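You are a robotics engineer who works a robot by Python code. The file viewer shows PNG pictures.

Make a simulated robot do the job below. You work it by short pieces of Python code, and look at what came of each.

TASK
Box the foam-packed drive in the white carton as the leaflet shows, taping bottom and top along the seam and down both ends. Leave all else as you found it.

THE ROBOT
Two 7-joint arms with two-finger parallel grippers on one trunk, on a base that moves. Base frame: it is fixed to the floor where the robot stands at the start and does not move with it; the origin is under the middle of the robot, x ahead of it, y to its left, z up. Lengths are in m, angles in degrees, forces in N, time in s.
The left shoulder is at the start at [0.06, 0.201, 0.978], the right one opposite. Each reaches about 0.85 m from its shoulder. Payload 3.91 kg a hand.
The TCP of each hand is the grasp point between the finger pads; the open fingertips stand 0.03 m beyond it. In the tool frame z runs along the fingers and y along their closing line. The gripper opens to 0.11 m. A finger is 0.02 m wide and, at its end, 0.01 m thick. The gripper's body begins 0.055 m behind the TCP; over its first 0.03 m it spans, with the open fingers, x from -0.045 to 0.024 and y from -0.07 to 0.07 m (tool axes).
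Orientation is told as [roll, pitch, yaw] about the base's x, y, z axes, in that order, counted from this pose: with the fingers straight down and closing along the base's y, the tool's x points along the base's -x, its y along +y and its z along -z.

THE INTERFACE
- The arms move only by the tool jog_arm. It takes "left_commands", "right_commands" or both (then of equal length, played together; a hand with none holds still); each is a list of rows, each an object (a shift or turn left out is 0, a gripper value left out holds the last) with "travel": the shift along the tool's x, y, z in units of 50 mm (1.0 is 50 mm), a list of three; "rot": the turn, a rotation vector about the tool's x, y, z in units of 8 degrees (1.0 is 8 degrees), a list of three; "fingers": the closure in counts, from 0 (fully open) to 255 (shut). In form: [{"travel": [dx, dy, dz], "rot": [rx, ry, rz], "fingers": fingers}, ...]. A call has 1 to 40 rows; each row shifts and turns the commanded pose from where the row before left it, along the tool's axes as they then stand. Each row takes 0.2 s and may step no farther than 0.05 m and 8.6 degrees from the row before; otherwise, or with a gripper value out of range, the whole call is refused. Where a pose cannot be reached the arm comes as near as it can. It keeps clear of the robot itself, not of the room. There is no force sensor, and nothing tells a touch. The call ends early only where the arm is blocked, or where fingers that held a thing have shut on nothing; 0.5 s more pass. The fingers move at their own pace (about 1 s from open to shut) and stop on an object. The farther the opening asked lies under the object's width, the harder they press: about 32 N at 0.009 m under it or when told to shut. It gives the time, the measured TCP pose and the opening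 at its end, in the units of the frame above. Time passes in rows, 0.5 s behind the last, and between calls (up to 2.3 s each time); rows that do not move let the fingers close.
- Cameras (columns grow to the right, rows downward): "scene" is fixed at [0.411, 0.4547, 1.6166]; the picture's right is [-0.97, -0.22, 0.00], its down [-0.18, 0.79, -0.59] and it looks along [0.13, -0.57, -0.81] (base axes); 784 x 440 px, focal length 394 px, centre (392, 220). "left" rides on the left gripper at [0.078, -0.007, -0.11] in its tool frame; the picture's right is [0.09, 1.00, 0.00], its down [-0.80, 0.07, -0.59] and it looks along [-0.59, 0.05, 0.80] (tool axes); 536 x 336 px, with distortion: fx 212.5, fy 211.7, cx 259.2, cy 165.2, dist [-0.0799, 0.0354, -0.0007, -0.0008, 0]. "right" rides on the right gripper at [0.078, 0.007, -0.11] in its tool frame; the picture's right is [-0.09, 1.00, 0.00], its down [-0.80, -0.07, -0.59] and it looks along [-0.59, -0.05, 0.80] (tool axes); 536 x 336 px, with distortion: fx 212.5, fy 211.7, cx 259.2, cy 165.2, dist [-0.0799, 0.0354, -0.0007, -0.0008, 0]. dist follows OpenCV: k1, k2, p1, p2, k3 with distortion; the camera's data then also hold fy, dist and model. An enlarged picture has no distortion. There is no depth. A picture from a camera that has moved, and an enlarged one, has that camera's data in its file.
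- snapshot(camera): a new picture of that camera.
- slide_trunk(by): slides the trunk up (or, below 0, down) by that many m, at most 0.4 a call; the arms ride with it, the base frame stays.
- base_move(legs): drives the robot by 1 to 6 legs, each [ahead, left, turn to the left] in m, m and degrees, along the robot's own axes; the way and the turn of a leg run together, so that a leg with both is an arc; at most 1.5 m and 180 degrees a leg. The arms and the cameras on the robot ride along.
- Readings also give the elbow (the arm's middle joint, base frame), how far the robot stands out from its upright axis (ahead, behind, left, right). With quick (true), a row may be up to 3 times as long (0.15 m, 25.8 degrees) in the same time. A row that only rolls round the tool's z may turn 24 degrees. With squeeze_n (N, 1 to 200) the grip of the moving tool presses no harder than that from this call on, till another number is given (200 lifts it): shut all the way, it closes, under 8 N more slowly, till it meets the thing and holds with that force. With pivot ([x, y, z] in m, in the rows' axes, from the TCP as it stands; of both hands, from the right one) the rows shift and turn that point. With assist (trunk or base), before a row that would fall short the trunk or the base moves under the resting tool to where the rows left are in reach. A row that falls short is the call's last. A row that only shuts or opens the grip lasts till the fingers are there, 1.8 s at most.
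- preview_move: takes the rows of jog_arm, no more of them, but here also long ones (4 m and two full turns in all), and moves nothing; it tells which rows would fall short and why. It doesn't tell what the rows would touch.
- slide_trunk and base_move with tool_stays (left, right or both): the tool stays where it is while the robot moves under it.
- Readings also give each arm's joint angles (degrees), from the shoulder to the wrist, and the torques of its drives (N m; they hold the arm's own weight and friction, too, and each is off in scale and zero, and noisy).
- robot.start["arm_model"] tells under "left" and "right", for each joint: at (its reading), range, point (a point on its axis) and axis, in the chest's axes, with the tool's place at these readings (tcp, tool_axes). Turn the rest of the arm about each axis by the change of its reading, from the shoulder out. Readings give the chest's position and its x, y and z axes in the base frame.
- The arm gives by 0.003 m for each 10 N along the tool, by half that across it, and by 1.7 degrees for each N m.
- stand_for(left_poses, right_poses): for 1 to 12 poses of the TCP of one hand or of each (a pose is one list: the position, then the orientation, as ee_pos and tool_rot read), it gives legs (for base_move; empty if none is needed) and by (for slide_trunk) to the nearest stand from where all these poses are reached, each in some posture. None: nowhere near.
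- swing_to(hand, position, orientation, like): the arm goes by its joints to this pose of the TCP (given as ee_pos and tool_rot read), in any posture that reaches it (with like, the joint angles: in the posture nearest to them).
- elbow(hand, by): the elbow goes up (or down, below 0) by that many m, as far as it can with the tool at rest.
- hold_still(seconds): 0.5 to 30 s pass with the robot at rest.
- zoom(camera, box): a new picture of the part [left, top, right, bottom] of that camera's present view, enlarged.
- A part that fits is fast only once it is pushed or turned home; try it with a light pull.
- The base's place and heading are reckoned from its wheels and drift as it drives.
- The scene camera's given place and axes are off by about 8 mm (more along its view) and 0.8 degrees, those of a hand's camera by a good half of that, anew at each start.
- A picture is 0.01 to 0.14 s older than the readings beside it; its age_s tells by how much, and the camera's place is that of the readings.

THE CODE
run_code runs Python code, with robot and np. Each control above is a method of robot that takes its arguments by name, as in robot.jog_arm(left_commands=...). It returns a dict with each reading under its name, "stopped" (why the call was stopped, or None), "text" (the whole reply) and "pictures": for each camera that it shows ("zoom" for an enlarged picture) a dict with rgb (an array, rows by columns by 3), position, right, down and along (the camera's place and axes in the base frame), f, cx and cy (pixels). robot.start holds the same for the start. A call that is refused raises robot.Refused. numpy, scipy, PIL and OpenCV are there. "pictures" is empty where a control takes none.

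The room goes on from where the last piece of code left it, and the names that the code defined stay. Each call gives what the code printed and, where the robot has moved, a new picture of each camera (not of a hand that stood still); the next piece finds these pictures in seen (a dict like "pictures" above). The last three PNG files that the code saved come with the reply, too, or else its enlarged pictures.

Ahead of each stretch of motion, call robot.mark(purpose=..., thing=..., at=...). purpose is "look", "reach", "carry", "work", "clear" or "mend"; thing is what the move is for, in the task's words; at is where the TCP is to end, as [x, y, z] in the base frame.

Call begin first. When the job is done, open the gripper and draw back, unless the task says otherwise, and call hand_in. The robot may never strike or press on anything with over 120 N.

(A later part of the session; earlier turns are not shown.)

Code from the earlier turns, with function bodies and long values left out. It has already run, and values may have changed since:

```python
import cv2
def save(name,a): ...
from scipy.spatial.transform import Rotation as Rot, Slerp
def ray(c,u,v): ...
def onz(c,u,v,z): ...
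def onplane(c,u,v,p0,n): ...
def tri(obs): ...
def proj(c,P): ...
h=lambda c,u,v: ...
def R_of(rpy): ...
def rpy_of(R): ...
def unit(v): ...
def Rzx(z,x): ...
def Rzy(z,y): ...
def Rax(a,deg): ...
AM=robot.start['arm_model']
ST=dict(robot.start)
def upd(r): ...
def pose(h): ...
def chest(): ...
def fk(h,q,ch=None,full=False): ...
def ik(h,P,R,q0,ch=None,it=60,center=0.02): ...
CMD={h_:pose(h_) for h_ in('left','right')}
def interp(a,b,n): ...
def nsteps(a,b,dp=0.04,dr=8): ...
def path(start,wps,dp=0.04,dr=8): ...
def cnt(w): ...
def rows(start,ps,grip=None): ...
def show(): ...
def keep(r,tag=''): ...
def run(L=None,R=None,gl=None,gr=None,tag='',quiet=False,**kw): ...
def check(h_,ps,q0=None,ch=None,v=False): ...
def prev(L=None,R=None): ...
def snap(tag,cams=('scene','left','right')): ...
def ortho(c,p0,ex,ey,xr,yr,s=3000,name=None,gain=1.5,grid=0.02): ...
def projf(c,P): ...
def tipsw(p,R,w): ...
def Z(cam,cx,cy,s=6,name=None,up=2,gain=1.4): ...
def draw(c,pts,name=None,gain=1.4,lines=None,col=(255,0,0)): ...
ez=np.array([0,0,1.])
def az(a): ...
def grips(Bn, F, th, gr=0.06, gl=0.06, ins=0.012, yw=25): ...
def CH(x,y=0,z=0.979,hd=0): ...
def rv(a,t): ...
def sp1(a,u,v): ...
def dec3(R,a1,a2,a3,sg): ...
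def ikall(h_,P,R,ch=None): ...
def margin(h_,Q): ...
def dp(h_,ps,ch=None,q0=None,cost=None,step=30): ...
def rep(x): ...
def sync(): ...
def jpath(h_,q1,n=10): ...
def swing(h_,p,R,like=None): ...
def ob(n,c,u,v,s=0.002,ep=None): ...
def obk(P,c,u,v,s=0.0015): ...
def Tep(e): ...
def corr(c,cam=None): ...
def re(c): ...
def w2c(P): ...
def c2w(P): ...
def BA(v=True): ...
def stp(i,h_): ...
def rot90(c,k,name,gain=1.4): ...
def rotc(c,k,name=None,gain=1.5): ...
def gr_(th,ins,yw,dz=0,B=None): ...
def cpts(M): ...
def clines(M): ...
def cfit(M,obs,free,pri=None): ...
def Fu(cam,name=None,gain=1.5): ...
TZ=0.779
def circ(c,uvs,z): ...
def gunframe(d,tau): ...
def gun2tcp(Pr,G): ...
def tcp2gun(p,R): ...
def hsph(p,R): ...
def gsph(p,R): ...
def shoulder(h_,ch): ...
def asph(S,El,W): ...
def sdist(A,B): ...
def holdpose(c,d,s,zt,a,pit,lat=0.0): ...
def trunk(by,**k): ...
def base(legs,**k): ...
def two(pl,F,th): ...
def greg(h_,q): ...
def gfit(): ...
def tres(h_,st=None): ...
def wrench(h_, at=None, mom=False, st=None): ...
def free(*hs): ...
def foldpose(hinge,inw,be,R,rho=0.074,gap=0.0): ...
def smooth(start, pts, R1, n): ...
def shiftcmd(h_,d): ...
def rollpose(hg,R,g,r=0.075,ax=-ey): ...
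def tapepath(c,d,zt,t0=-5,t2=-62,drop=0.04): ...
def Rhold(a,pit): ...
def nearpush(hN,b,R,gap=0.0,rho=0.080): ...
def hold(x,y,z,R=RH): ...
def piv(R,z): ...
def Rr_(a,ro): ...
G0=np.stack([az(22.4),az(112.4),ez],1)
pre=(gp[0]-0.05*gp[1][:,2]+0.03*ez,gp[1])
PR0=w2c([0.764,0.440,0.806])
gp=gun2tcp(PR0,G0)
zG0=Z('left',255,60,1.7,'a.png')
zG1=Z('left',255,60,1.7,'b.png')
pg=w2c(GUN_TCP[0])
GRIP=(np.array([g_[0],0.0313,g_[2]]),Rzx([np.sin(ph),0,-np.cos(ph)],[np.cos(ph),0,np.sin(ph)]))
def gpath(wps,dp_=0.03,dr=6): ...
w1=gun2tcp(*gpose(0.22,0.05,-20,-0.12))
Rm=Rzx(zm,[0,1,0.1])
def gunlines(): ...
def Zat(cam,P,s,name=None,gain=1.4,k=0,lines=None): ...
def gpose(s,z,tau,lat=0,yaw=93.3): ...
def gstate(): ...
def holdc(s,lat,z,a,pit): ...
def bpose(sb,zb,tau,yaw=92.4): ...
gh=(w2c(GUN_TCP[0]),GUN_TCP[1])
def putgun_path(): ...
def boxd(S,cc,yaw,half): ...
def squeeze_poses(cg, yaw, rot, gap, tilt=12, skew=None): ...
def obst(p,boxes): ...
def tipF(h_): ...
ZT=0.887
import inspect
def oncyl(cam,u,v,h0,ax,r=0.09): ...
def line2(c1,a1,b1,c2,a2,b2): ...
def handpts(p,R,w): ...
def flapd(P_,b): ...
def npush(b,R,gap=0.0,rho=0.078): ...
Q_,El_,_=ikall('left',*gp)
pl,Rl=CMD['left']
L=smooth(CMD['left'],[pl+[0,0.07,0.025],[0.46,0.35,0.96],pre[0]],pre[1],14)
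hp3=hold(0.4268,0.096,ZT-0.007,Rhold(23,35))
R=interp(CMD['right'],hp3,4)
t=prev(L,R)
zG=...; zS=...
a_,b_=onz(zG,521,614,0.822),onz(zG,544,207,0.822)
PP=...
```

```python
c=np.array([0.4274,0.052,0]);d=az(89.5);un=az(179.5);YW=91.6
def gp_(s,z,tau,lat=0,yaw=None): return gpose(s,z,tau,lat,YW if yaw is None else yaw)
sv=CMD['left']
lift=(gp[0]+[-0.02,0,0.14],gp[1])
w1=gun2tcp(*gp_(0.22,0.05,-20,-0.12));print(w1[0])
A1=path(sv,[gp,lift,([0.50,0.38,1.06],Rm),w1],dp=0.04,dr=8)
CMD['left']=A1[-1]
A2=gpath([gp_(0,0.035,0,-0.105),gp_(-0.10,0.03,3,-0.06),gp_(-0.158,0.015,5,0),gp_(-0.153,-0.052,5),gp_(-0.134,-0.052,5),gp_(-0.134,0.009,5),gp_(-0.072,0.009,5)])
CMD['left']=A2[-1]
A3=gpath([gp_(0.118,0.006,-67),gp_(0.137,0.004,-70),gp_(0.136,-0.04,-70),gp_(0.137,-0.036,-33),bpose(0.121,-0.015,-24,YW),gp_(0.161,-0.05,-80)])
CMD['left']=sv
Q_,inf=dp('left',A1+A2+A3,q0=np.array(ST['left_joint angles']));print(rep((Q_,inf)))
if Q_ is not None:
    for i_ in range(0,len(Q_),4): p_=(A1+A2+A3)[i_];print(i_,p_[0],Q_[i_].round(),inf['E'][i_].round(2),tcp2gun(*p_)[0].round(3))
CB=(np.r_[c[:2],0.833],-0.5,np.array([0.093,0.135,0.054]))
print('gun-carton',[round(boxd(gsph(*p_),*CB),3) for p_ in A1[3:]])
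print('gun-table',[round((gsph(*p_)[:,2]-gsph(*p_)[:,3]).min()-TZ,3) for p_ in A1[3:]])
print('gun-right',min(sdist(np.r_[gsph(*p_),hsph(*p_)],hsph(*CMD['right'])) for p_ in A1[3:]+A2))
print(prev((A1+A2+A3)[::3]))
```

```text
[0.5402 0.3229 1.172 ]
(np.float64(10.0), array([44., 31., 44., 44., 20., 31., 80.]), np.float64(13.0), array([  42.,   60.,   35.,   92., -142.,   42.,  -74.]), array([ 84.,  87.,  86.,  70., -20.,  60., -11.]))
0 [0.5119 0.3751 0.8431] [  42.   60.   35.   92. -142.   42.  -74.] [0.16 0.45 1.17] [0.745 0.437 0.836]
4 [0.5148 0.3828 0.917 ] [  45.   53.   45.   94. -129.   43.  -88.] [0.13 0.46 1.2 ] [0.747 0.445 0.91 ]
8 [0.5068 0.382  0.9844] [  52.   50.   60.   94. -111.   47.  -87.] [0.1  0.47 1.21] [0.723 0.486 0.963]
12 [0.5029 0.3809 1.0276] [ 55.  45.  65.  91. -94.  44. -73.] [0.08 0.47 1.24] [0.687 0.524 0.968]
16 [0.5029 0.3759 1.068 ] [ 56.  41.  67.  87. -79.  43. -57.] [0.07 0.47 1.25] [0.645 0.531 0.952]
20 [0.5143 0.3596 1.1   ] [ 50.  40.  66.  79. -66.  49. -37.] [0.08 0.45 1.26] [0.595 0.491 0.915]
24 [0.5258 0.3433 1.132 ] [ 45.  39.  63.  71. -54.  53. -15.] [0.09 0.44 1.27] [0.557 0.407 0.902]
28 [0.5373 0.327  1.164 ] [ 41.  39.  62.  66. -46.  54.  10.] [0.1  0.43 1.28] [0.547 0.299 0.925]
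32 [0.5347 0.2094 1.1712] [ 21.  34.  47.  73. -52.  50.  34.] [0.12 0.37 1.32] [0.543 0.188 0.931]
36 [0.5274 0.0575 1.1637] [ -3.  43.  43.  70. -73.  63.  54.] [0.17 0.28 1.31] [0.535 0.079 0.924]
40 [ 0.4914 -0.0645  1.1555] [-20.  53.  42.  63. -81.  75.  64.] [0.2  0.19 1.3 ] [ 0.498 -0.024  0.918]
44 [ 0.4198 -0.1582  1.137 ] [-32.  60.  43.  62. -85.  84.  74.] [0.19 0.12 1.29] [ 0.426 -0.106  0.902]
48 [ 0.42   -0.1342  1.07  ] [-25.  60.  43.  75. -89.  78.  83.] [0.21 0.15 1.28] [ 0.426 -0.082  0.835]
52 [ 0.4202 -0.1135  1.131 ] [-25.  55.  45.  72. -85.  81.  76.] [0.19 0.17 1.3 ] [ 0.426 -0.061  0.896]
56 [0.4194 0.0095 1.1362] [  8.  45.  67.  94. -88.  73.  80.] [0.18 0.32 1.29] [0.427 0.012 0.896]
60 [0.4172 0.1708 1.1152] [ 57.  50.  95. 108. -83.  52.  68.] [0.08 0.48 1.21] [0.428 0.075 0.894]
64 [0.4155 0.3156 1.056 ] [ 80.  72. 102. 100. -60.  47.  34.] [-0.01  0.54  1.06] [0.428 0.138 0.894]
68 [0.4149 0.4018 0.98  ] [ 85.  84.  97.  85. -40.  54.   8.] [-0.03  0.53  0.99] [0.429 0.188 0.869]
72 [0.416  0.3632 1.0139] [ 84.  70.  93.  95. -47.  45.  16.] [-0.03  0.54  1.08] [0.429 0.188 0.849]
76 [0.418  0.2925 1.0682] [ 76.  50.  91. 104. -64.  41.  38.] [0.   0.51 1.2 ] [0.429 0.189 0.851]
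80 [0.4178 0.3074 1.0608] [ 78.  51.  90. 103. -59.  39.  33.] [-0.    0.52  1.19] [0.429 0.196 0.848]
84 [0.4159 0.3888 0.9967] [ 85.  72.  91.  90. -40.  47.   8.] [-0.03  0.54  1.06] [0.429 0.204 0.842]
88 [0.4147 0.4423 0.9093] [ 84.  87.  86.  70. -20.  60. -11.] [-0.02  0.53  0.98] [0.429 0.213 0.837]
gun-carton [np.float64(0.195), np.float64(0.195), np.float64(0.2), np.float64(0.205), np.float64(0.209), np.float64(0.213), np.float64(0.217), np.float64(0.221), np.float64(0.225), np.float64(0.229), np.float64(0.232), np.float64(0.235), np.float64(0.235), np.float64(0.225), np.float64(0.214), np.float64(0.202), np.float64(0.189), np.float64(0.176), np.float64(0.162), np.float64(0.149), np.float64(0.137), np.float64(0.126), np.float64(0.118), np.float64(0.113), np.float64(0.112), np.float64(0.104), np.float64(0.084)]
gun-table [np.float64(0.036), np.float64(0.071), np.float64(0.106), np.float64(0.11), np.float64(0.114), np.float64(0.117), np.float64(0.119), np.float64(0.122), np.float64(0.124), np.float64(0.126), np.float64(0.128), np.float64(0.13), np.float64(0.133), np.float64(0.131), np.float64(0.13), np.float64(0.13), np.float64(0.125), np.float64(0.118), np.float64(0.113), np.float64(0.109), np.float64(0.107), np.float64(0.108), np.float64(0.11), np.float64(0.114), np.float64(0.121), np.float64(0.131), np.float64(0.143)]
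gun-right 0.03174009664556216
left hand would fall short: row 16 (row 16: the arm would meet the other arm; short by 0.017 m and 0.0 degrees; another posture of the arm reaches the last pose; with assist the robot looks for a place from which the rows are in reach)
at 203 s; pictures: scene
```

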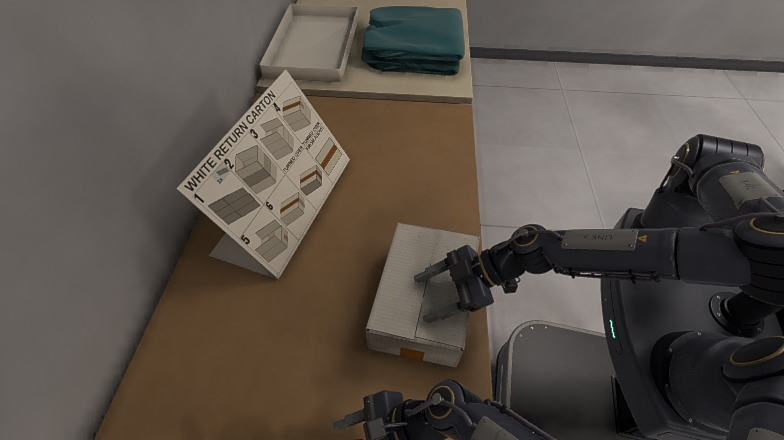

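```python
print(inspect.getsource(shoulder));print({k_:ST[k_] for k_ in ST if 'elbow' in k_})
def armS(h_,P_,R_,El,W,ch):
    S_=ch[0]+ch[1]@np.array(AM[h_]['point'][1]);a=asph(S_,El,W)[0]
    return np.r_[np.c_[a,[.055,.055,.055,.065,.055,.05,.045,.045]],hsph(P_,R_)]
ch0=chest()
tl=[gun2tcp(*gp_(-0.153,-0.052,5)),gun2tcp(*gp_(-0.134,-0.052,5)),gun2tcp(*gp_(-0.072,0.009,5)),gun2tcp(*gp_(-0.155,-0.007,5))]
for dz in(0,-0.06,-0.087):
    ch_=(ch0[0]+dz*ez,ch0[1]);Qr,Er,Wr=ikall('right',*CMD['right'],ch_)
    sel=[i_ for i_ in range(len(Qr)) if Qr[i_,5]<0 and Qr[i_,1]>0][::3]
    print('dz',dz)
    for i_ in sel:
        SR_=armS('right',*CMD['right'],Er[i_],Wr,ch_);o_=[]
        for p_ in tl:
            Ql,El_,Wl=ikall('left',*p_,ch_);ds=np.array([sdist(armS('left',*p_,e_,Wl,ch_),SR_) for e_ in El_]);j=np.argmin(np.abs(Ql[:,2]-42)+np.abs(Ql[:,1]-55));o_.append((round(ds.max(),3).item(),round(ds[j],3).item()))
        print('  ',Qr[i_].round(),Er[i_].round(2),o_)
```

```text
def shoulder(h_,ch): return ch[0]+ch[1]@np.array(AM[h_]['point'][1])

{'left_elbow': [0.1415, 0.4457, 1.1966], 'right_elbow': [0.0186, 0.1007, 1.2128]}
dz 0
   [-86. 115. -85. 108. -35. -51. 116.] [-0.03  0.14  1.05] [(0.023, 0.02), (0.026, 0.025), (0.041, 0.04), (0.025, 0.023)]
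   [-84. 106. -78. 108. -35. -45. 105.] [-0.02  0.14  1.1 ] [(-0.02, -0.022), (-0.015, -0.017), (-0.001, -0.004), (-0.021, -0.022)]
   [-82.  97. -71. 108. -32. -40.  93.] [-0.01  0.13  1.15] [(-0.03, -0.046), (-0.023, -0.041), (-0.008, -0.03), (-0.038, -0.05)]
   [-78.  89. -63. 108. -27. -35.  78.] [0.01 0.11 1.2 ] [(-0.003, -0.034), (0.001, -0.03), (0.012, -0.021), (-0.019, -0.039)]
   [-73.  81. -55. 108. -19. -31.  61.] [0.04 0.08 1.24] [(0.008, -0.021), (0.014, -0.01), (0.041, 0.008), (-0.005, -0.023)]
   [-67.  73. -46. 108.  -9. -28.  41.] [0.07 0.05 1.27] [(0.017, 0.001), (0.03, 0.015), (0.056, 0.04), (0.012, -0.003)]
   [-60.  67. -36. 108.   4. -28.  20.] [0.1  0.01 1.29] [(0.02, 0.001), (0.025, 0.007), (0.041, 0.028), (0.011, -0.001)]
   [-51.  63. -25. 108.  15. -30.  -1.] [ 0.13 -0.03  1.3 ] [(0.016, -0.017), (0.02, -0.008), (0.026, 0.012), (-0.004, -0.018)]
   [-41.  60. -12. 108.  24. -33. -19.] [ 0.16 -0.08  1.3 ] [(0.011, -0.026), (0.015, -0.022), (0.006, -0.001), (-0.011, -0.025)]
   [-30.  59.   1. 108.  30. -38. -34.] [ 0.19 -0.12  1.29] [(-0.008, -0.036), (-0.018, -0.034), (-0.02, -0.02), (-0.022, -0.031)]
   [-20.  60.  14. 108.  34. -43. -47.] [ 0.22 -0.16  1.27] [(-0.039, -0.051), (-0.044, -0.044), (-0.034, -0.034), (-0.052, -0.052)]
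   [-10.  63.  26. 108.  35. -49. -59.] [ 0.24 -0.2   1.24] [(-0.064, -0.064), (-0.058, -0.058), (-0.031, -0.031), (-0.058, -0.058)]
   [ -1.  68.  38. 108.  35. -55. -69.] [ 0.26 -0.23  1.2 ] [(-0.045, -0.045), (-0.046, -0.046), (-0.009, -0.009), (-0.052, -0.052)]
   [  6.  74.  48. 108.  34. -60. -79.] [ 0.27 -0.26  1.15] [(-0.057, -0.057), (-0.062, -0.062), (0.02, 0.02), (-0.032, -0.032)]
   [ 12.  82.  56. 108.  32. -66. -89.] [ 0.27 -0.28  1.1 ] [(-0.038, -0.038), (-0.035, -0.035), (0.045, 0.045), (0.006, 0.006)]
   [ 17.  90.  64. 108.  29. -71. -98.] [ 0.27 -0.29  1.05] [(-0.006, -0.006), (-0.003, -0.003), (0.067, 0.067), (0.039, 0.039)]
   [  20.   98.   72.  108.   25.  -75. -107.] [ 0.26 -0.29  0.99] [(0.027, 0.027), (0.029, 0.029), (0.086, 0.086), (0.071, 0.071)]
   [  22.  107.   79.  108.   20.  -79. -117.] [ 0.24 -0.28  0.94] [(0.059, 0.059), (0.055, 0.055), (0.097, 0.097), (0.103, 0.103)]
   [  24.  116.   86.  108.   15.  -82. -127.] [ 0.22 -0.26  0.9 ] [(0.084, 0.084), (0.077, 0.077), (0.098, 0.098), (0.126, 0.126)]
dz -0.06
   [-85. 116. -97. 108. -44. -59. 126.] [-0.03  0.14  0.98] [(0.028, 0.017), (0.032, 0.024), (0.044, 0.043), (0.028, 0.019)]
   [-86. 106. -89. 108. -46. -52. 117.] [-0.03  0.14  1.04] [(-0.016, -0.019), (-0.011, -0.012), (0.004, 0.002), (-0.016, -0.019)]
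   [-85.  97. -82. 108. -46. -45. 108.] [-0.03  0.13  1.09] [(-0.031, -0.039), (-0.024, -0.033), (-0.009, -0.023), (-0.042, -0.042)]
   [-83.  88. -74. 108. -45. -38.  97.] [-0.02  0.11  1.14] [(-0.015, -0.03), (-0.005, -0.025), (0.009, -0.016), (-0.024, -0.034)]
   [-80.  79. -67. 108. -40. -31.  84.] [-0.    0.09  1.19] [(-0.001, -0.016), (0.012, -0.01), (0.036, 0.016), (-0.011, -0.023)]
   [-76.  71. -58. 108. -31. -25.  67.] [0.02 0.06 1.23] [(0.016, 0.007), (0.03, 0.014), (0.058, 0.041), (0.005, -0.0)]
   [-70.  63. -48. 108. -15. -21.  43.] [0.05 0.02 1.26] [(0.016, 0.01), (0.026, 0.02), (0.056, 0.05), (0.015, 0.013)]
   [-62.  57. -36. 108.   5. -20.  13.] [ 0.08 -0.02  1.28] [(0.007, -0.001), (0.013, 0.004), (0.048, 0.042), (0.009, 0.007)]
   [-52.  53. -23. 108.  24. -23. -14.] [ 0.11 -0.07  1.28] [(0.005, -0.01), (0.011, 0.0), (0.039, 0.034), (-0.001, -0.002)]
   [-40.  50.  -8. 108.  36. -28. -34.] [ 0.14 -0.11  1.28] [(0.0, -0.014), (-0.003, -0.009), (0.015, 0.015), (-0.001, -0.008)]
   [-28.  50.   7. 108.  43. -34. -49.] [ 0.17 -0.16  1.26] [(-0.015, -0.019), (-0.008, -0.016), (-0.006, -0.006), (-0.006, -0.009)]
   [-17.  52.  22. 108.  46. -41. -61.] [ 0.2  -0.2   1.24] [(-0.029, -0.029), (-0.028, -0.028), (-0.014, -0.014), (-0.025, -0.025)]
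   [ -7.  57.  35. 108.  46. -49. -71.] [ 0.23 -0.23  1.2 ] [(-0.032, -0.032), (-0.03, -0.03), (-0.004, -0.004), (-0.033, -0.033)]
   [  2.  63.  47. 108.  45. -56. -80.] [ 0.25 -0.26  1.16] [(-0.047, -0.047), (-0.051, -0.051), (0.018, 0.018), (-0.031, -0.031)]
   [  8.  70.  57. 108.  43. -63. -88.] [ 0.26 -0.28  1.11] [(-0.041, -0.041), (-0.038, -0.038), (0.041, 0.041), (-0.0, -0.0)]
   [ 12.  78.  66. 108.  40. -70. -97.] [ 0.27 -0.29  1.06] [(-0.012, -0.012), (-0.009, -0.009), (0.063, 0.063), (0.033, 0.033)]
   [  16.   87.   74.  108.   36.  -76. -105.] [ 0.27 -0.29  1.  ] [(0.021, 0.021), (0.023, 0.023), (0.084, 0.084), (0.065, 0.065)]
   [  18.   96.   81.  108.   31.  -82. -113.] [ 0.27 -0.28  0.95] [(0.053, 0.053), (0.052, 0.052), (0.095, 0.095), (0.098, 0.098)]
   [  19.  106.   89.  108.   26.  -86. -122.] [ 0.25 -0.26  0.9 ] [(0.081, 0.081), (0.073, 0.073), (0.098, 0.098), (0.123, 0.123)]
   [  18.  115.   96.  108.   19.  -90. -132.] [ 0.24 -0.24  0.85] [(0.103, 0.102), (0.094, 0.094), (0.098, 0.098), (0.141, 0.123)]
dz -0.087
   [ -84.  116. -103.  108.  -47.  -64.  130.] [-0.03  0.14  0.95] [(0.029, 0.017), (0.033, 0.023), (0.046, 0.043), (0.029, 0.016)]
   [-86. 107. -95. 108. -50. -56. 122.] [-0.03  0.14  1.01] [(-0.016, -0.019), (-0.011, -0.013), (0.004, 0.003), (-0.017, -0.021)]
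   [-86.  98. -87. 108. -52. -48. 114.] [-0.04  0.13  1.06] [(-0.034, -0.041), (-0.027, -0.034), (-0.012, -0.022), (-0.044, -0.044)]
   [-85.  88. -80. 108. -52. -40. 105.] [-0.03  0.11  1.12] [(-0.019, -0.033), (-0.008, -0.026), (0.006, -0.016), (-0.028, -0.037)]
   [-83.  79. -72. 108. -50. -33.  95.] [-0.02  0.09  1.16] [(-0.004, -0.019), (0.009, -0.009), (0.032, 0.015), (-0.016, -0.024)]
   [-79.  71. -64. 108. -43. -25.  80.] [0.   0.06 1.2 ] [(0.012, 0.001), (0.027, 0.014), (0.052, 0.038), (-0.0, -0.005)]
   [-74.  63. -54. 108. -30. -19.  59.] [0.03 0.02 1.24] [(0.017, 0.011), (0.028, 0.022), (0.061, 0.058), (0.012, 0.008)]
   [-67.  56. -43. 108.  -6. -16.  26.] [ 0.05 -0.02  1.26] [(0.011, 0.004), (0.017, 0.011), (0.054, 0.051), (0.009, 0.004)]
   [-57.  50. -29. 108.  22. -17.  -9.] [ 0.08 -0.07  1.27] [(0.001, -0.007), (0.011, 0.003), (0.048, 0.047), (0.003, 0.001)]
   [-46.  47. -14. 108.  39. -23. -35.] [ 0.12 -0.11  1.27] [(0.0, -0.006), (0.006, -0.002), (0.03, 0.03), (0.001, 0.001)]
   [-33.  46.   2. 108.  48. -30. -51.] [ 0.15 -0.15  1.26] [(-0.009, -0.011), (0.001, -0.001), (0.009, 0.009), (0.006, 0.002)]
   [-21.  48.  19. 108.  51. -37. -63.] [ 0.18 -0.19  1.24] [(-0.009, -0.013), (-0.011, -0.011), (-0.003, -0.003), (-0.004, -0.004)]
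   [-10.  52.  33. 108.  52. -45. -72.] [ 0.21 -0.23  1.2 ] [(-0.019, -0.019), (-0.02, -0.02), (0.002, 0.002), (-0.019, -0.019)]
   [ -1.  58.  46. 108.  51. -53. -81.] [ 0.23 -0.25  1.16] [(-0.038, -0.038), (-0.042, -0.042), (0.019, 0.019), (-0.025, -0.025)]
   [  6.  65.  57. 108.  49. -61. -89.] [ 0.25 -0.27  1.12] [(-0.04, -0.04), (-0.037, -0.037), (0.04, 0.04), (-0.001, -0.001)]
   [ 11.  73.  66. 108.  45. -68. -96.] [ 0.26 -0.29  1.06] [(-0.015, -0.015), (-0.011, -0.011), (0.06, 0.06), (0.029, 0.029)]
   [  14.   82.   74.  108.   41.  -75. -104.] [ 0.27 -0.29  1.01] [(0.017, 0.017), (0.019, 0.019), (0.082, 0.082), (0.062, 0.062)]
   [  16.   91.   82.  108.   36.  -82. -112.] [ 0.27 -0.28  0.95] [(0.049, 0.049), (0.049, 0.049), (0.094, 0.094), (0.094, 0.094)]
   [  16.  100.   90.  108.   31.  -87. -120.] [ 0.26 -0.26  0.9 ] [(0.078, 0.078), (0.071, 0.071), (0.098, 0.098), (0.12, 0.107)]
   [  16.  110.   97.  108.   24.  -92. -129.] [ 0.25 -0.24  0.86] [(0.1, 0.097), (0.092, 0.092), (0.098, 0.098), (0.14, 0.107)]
at 203 s; pictures: none, as the robot has not moved
```

```python
robot.mark(purpose='work',thing='long top flaps of the white carton',at=[float(x) for x in CMD['right'][0]])
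r=upd(robot.elbow(hand='right',by=0.068));print(r['text'][:400]);show();print(tipF('right'),ST['right_elbow'])
print(prev((A1+A2)[::-1][::2][::-1]))
zS=Zat('scene',[0.42,0.05,0.9],2.8,'a.png')
```

```text
t: 204.0
left_ee_pos: [0.4936, 0.3673, 0.8744]
left_tool_rot: [0.0, 50.0, -157.9]
left_gripper_width: 0.0547
left_joint angles: [42.7, 54.6, 37.3, 98.5, -139.0, 43.3, -74.3]
left_joint torques: [-4.17, -15.05, 5.27, -1.62, -0.5, 0.22, -0.02]
left_elbow: [0.1434, 0.4473, 1.1969]
right_ee_pos: [0.411, 0.0896, 0.9107]
right_tool_rot: [0.1, -55.7, 22.9]
right_gripper_width: 0.0761
right_joint angles: 
left [0.4936 0.3673 0.8744] [0.0, 50.0, -157.9] w 0.0547 err [-0.0005 -0.0001  0.0003] [-0.   0.  -0.3]
   q [42.7, 54.6, 37.3, 98.5, -139.0, 43.3, -74.3] tau [-4.17, -15.05, 5.27, -1.62, -0.5, 0.22, -0.02]
right [0.411  0.0896 0.9107] [0.1, -55.7, 22.9] w 0.0761 err [0.0015 0.001  0.0053] [ 0.33 -0.62 -0.02]
   q [-66.1, 71.4, -44.0, 107.7, -4.3, -28.3, 35.0] tau [-1.6, -9.9, -0.9, -0.59, -0.1, 0.74, -0.02]
t 204.0 base [-0.1152, 0.0005, 0.5] chest [-0.1146, 0.0011, 1.0775] stopped None
[0.92 0.52 7.93] [0.0733, 0.0323, 1.2794]
every row is in reach
at 204 s; pictures: scene, a.png
```

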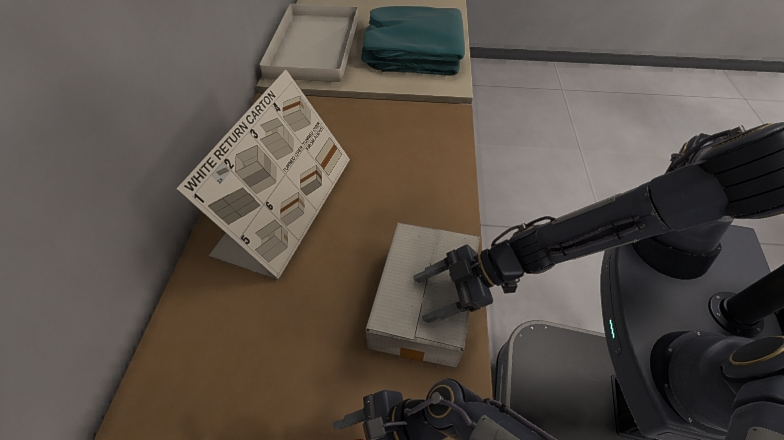

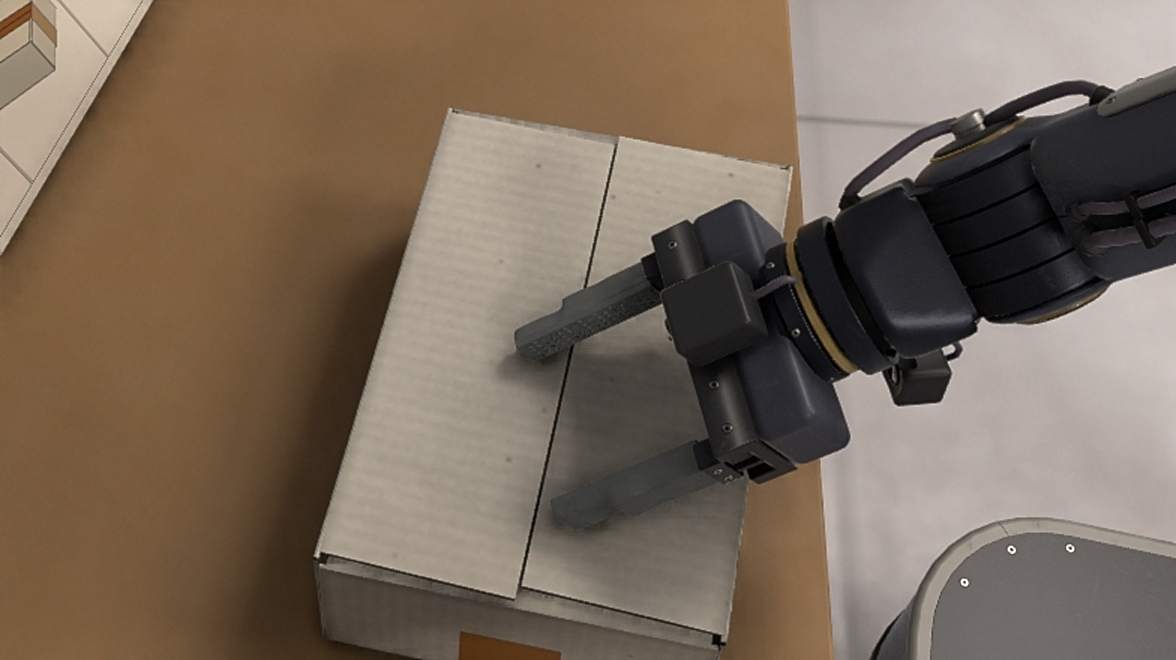

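```python
gp2=(gp[0]+[0.0004,-0.001,0],gp[1])
L=interp(CMD['left'],gp2,3)+[gp2]
robot.mark(purpose='reach',thing='tape gun',at=[float(x) for x in gp2[0]])
run(L,gl={3:0.0});print(tipF('left'))
zG2=Zat('left',pose('left')[0]+0.0,1.6)
# same view as at the first pick-up
o_,d_=ray(zG0,536,332);zG2=Zat('left',o_+0.1*d_,zG0['f']/(zG2['f']/1.6),'a.png')
```

```text
left [0.53   0.3814 0.8125] [0.0, 49.9, -157.9] w 0.0219 err [-0.0002 -0.0004  0.0005] [-0.04  0.09 -0.3 ]
   q [41.6, 65.7, 34.9, 85.9, -144.1, 39.7, -75.3] tau [-4.97, -16.39, 4.78, -2.14, 0.01, 0.36, 0.03]
right [0.4107 0.0899 0.9107] [0.1, -55.7, 22.9] w 0.0761 err [0.0012 0.0013 0.0053] [ 0.33 -0.62 -0.02]
   q [-66.0, 71.4, -43.9, 107.7, -4.3, -28.4, 35.0] tau [-1.58, -9.67, -1.24, -0.81, -0.1, 0.74, 0.04]
t 206.1 base [-0.1152, 0.0005, 0.5] chest [-0.1146, 0.0012, 1.078] stopped None
[ 2.28 -0.11  0.45]
at 206 s; pictures: scene, left, a.png
```

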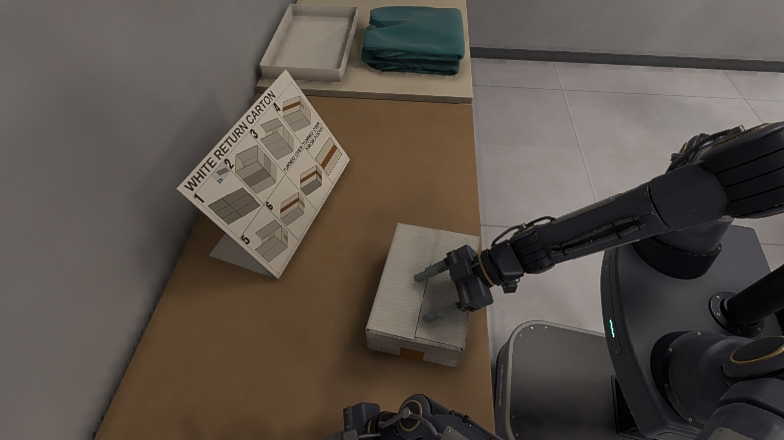

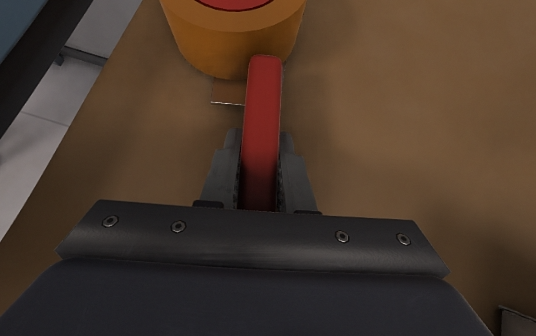

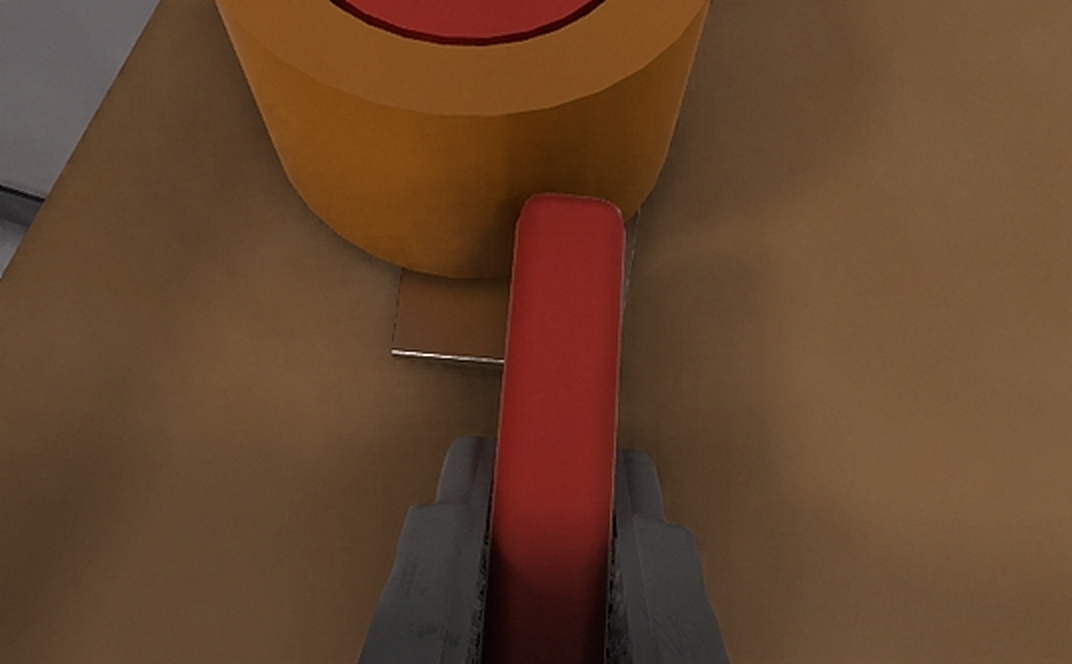

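```python
GRASP2=CMD['left'];SH=np.array([-0.0034,0.0003,0.0028]);shiftcmd('left',SH)
sv=CMD['left']
A1=path(sv,[(sv[0]+[-0.004,0,0.03],sv[1],0.016),(sv[0]+[-0.02,0,0.13],sv[1]),([0.50,0.38,1.06],Rm),w1],dp=0.04,dr=8.2)
CMD['left']=A1[-1]
A2=gpath([gp_(0,0.035,0,-0.105),gp_(-0.10,0.03,3,-0.06),gp_(-0.158,0.018,5,0)],dp_=0.035)
CMD['left']=sv
t=prev((A1+A2)[::-1][::2][::-1]);print(t,len(A1+A2))
if 'every' in t:
    robot.mark(purpose='carry',thing='tape gun',at=[float(x) for x in A2[-1][0]])
    run(A1+A2);gstate()
    zS=Zat('scene',[0.427,-0.07,0.92],5,'a.png',lines=gunlines())
```

```text
every row is in reach 42
left [ 0.4222 -0.1605  1.1404] [6.2, -40.3, -2.3] w 0.0219 err [ 0.0024 -0.0023  0.0004] [-0.27 -0.27  0.1 ]
   q [-34.2, 57.7, 37.0, 61.8, -80.0, 80.6, 73.5] tau [-4.7, -18.24, 4.06, -5.61, -1.1, -0.28, 0.03]
right [0.4111 0.0881 0.9098] [0.1, -55.7, 22.9] w 0.0761 err [ 0.0016 -0.0005  0.0044] [ 0.33 -0.62 -0.02]
   q [-66.1, 71.4, -43.9, 107.7, -4.3, -28.2, 34.9] tau [-1.58, -9.6, -1.35, -0.86, -0.1, 0.68, 0.03]
t 216.4 base [-0.1152, 0.0005, 0.5] chest [-0.1146, -0.0016, 1.0785] stopped None
roller s,lat,z [-0.159   0.0022  0.0202] cmd [-0.158 -0.     0.018] force [ 0.7  0.1 -3.5] right force [ 0.5 -0.2  8.9] w 0.0219
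at 216 s; pictures: scene, left, a.png
```

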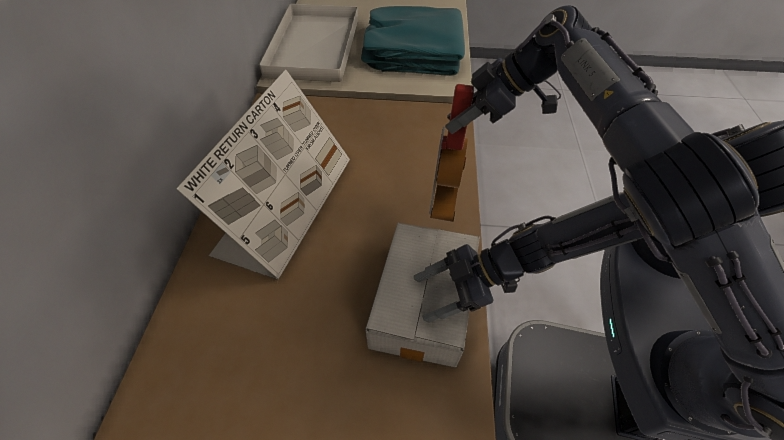

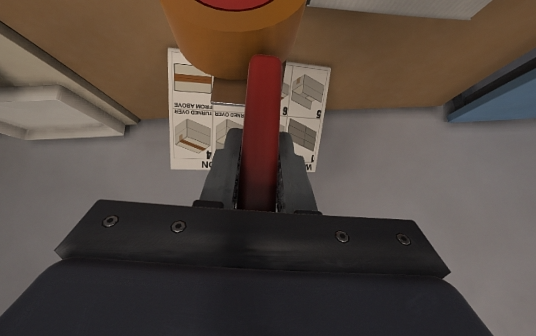

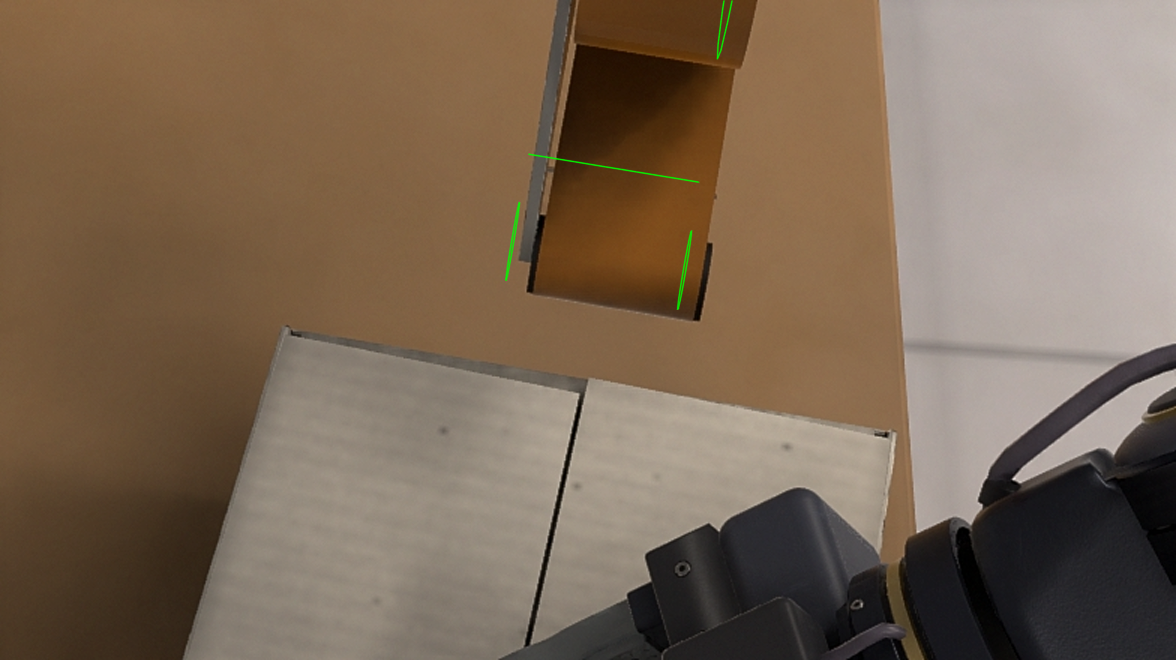

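```python
o_=np.r_[c[:2],ZT];B_=np.array([d,un,ez])
for u,v,z_ in[(330,335,0.8835),(580,377,0.8835),(590,380,0.887),(880,432,0.887),(583,395,0.887),(528,640,0.887)]: print(B_@(onz(zS,u,v,z_)-o_))
print('roller',B_@(onz(zS,536,254,ZT+0.0202)-o_),B_@(onz(zS,705,282,ZT+0.0202)-o_))
z1=Z('scene',285,190,3.2,'a.png')
z2=rotc(Z('left',300,105,3),2,'b.png')
```

```text
[-0.1284 -0.0779 -0.0035]
[-0.1315 -0.0015 -0.0035]
[-0.1286  0.0016  0.    ]
[-0.131   0.0879  0.    ]
[-0.1227  0.0006  0.    ]
[-0.036   0.0002  0.    ]
roller [-0.1557 -0.0215  0.0202] [-0.1577  0.0292  0.0202]
at 216 s; pictures: a.png, b.png
```

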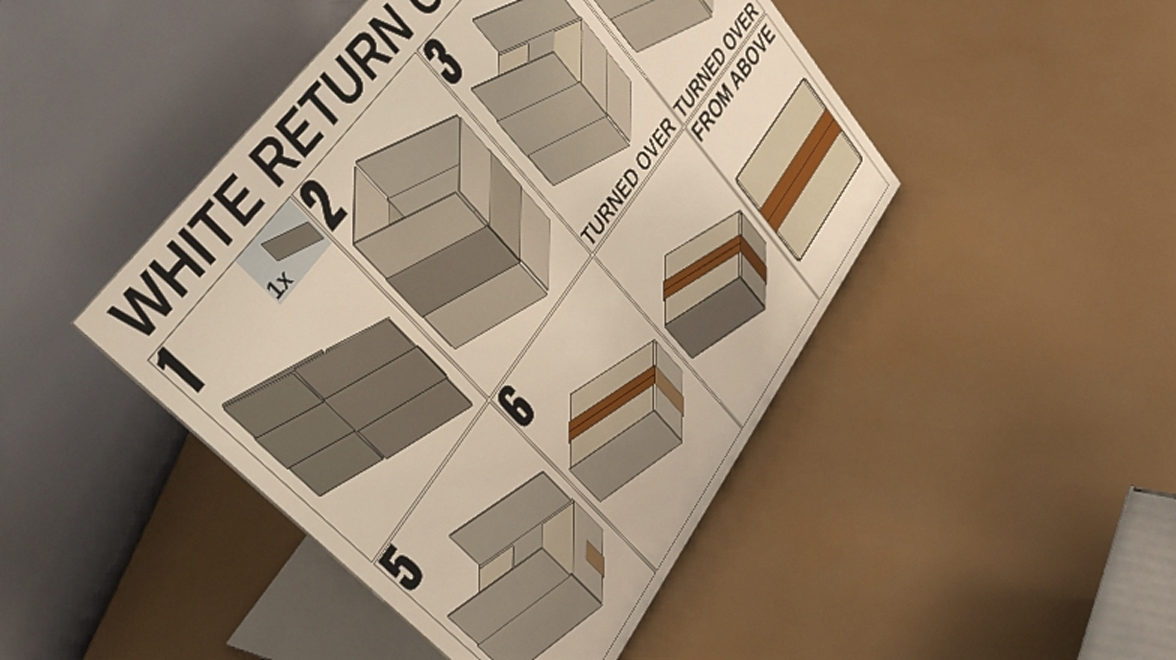

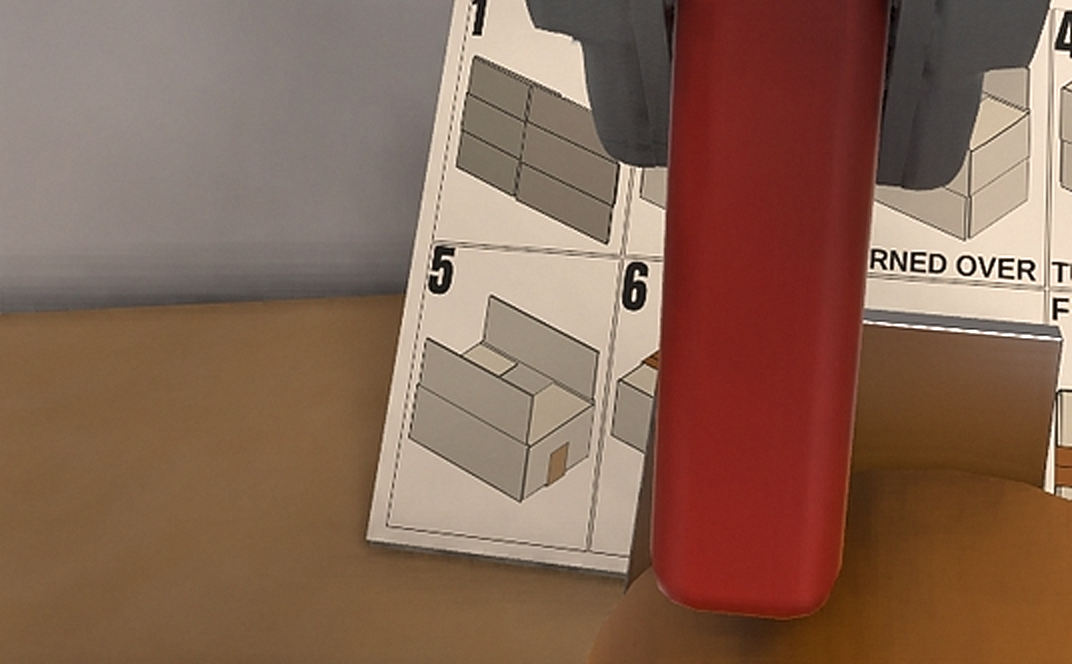

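```python
shiftcmd('left',[-0.0033,0,0]);SH=SH+[-0.0033,0,0]
L=gpath([gp_(-0.153,-0.052,5),gp_(-0.1345,-0.052,5)+(0.007,)],dp_=0.024)
t=prev(L);print(t)
if 'every' in t:
    robot.mark(purpose='work',thing='tape on the right end of the white carton',at=[float(x) for x in L[-1][0]])
    run(L);gstate()
    zS=Zat('scene',[0.427,-0.05,0.90],4,'a.png')
```

```text
every row is in reach
left [ 0.4256 -0.1394  1.0696] [2.9, -40.4, -0.4] w 0.0219 err [ 0.0056 -0.0047 -0.0004] [-2.78 -0.31 -0.13]
   q [-27.9, 57.3, 35.4, 75.2, -84.0, 71.0, 84.1] tau [-2.68, -17.15, 1.9, -4.62, -1.35, 2.07, -0.85]
right [0.4111 0.0877 0.9098] [0.2, -55.7, 22.9] w 0.0761 err [ 0.0016 -0.0009  0.0044] [ 0.38 -0.6   0.06]
   q [-66.1, 71.4, -43.9, 107.7, -4.3, -28.2, 34.9] tau [-1.72, -9.79, -1.3, -0.78, -0.08, 0.76, 0.05]
t 218.0 base [-0.1152, 0.0004, 0.5] chest [-0.1146, -0.002, 1.0785] stopped None
roller s,lat,z [-0.1483 -0.0015 -0.0526] cmd [-0.1345 -0.     -0.052 ] force [-5.3 -0.7 -3.7] right force [ 0.9 -0.9  8.5] w 0.0219
at 218 s; pictures: scene, left, a.png
```

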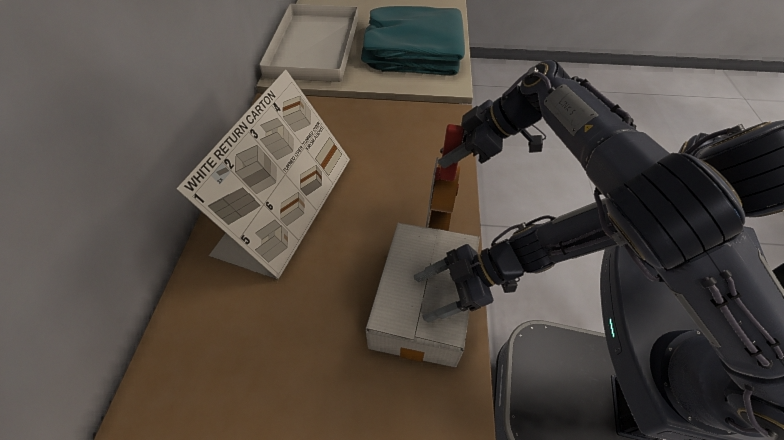

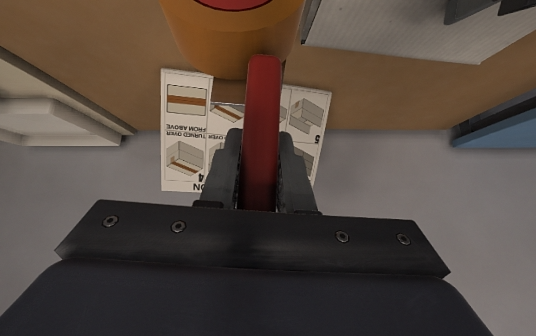

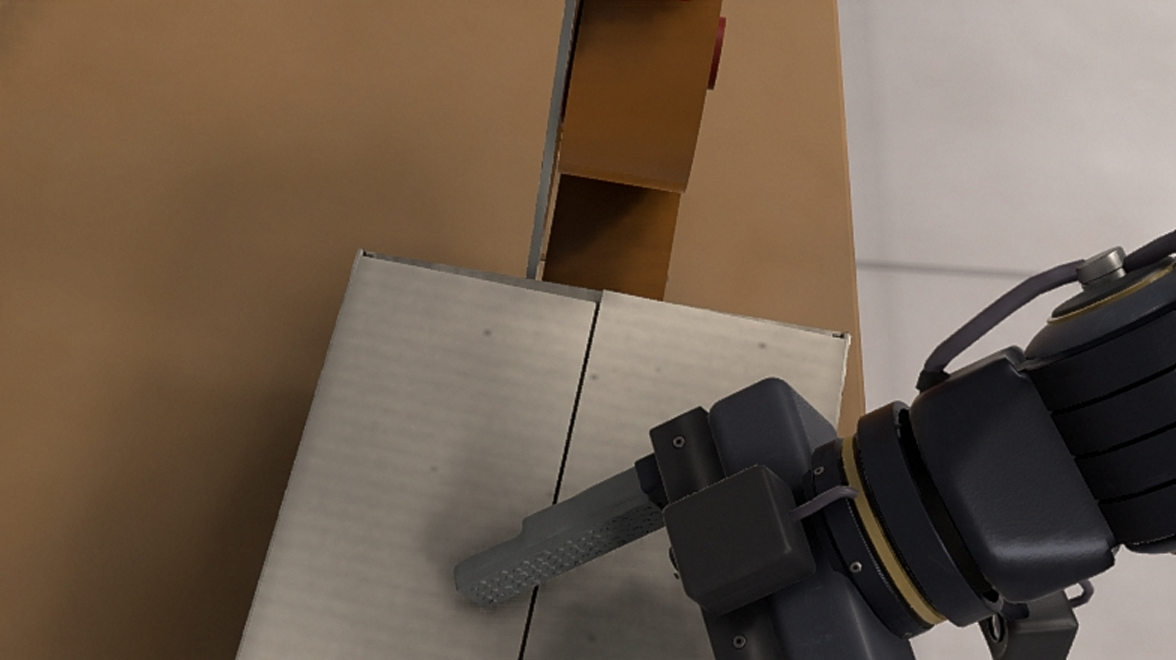

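```python
L=gpath([gp_(-0.135,-0.008,5)+(0.009,),gp_(-0.1355,-0.002,5),gp_(-0.136,0.004,5),gp_(-0.134,0.009,5),gp_(-0.127,0.011,5),gp_(-0.117,0.0095,5),gp_(-0.072,0.009,5,0,90.5)+(0.012,)],dp_=0.012)
t=prev(L);print(t)
if 'every' in t:
    robot.mark(purpose='work',thing='tape along the top seam of the white carton',at=[float(x) for x in L[-1][0]])
    run(L);gstate()
    zS=Zat('scene',[0.427,-0.03,0.90],4,'a.png')
```

```text
every row is in reach
left [ 0.4249 -0.0708  1.129 ] [6.8, -39.9, -3.8] w 0.0219 err [ 0.0054  0.0012 -0.002 ] [0.21 0.1  0.08]
   q [-22.0, 46.5, 38.2, 79.9, -79.0, 73.3, 74.3] tau [-5.09, -14.15, 3.99, -5.83, -0.97, -0.13, 0.04]
right [0.411  0.0885 0.9098] [0.2, -55.7, 22.9] w 0.0761 err [ 0.0015 -0.0001  0.0044] [ 0.38 -0.6   0.06]
   q [-66.0, 71.5, -43.9, 107.6, -4.3, -28.3, 35.0] tau [-1.65, -9.61, -1.38, -0.85, -0.06, 0.82, 0.04]
t 221.3 base [-0.1152, 0.0004, 0.5] chest [-0.1146, 0.0, 1.0788] stopped None
roller s,lat,z [-0.0675  0.0008  0.0092] cmd [-0.072 -0.     0.009] force [ 0.4  0.2 -2.1] right force [ 0.9 -0.4  8.9] w 0.0219
at 221 s; pictures: scene, left, a.png
```

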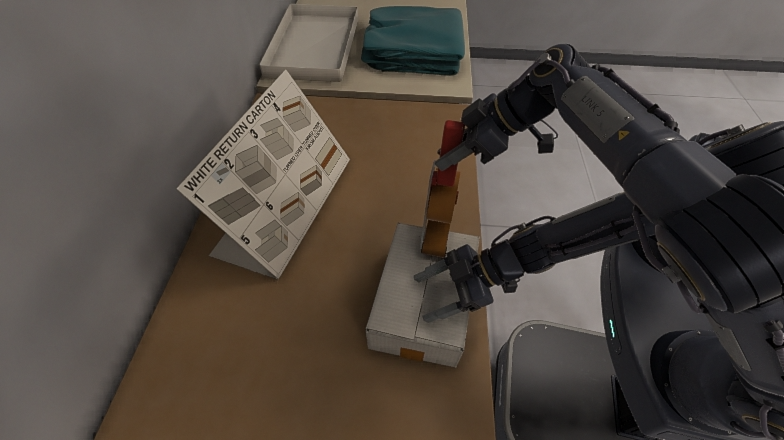

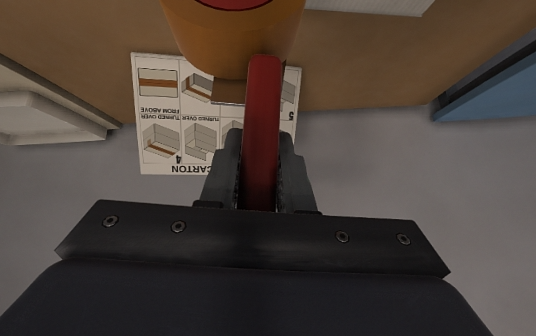

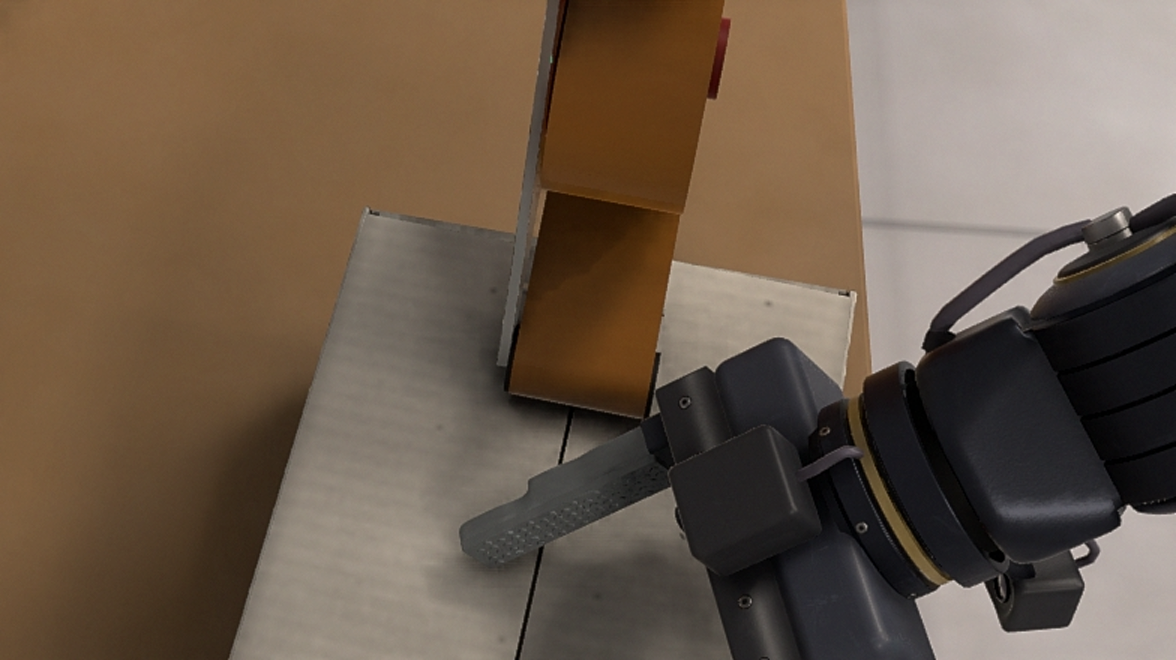

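```python
z1=rotc(Z('right',70,130,3.5),2,'a.png',2.0)
save('b.png',np.rot90(robot.snapshot(camera='right')['pictures']['right']['rgb'],2).copy())
print(wrench('left',at=tcp2gun(*pose('left'))[0],mom=True), tres('left',ST))
```

```text
[-2.6   3.75 -2.53 -1.31 -0.96 -0.74] [-0.8599 -0.6005  0.1304 -1.1141 -0.3679 -0.0631  0.0486]
at 221 s; pictures: a.png, b.png
```

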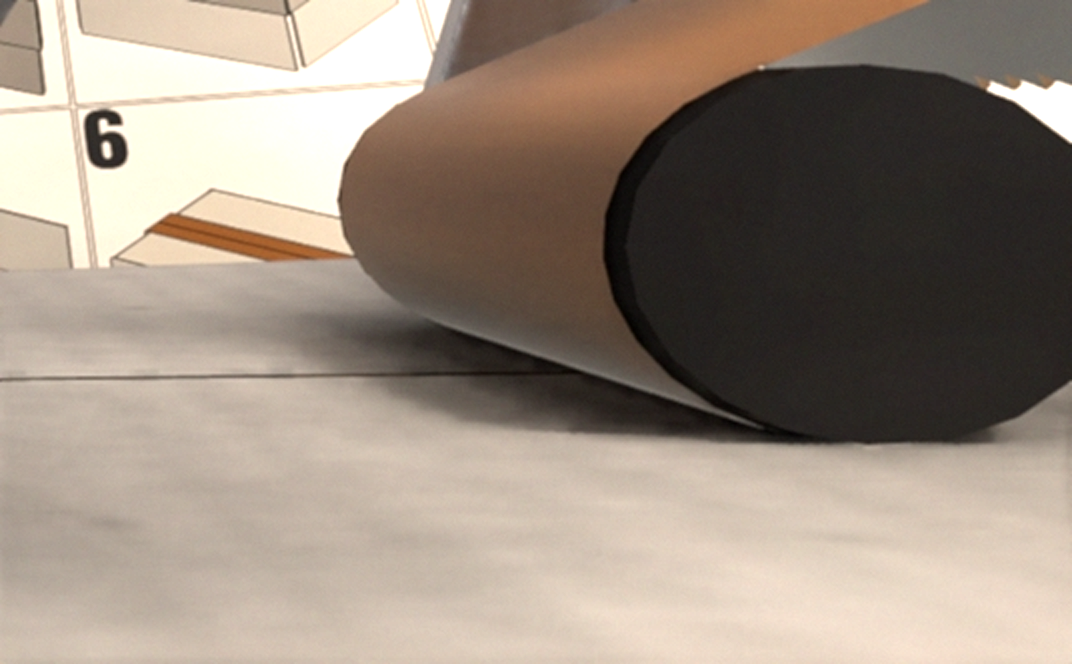

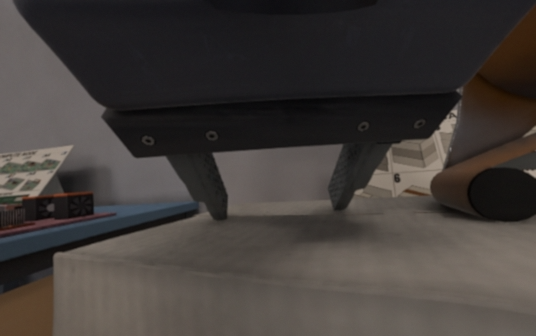

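```python
print(B_@(onz(z1,1060,400,ZT-0.002)-o_),B_@(onz(z1,870,441,ZT-0.002)-o_),B_@(onz(z1,300,376,ZT-0.002)-o_),z1['position'])
r=robot.zoom(camera='right',box=[0,95,90,151]);z2=r['pictures']['zoom'];print(z2['rgb'].shape)
im=np.rot90(z2['rgb'],2);save('a.png',cv2.resize(np.clip(im*2.0,0,255).astype(np.uint8),None,fx=2,fy=2))
im=robot.snapshot(camera='right')['pictures']['right']['rgb'][95:175,0:120];save('b.png',cv2.resize(np.clip(np.rot90(im,2)*2.0,0,255).astype(np.uint8),None,fx=8,fy=8,interpolation=cv2.INTER_CUBIC))
z3=Zat('scene',[0.44,-0.06,0.89],8,'c.png',1.8)
```

```text
[-0.0863  0.0108 -0.002 ] [-0.0698  0.0236 -0.002 ] [-0.0456 -0.0006 -0.002 ] [0.2842 0.0441 0.9115]
(332, 536, 3)
at 221 s; pictures: a.png, b.png, c.png
```

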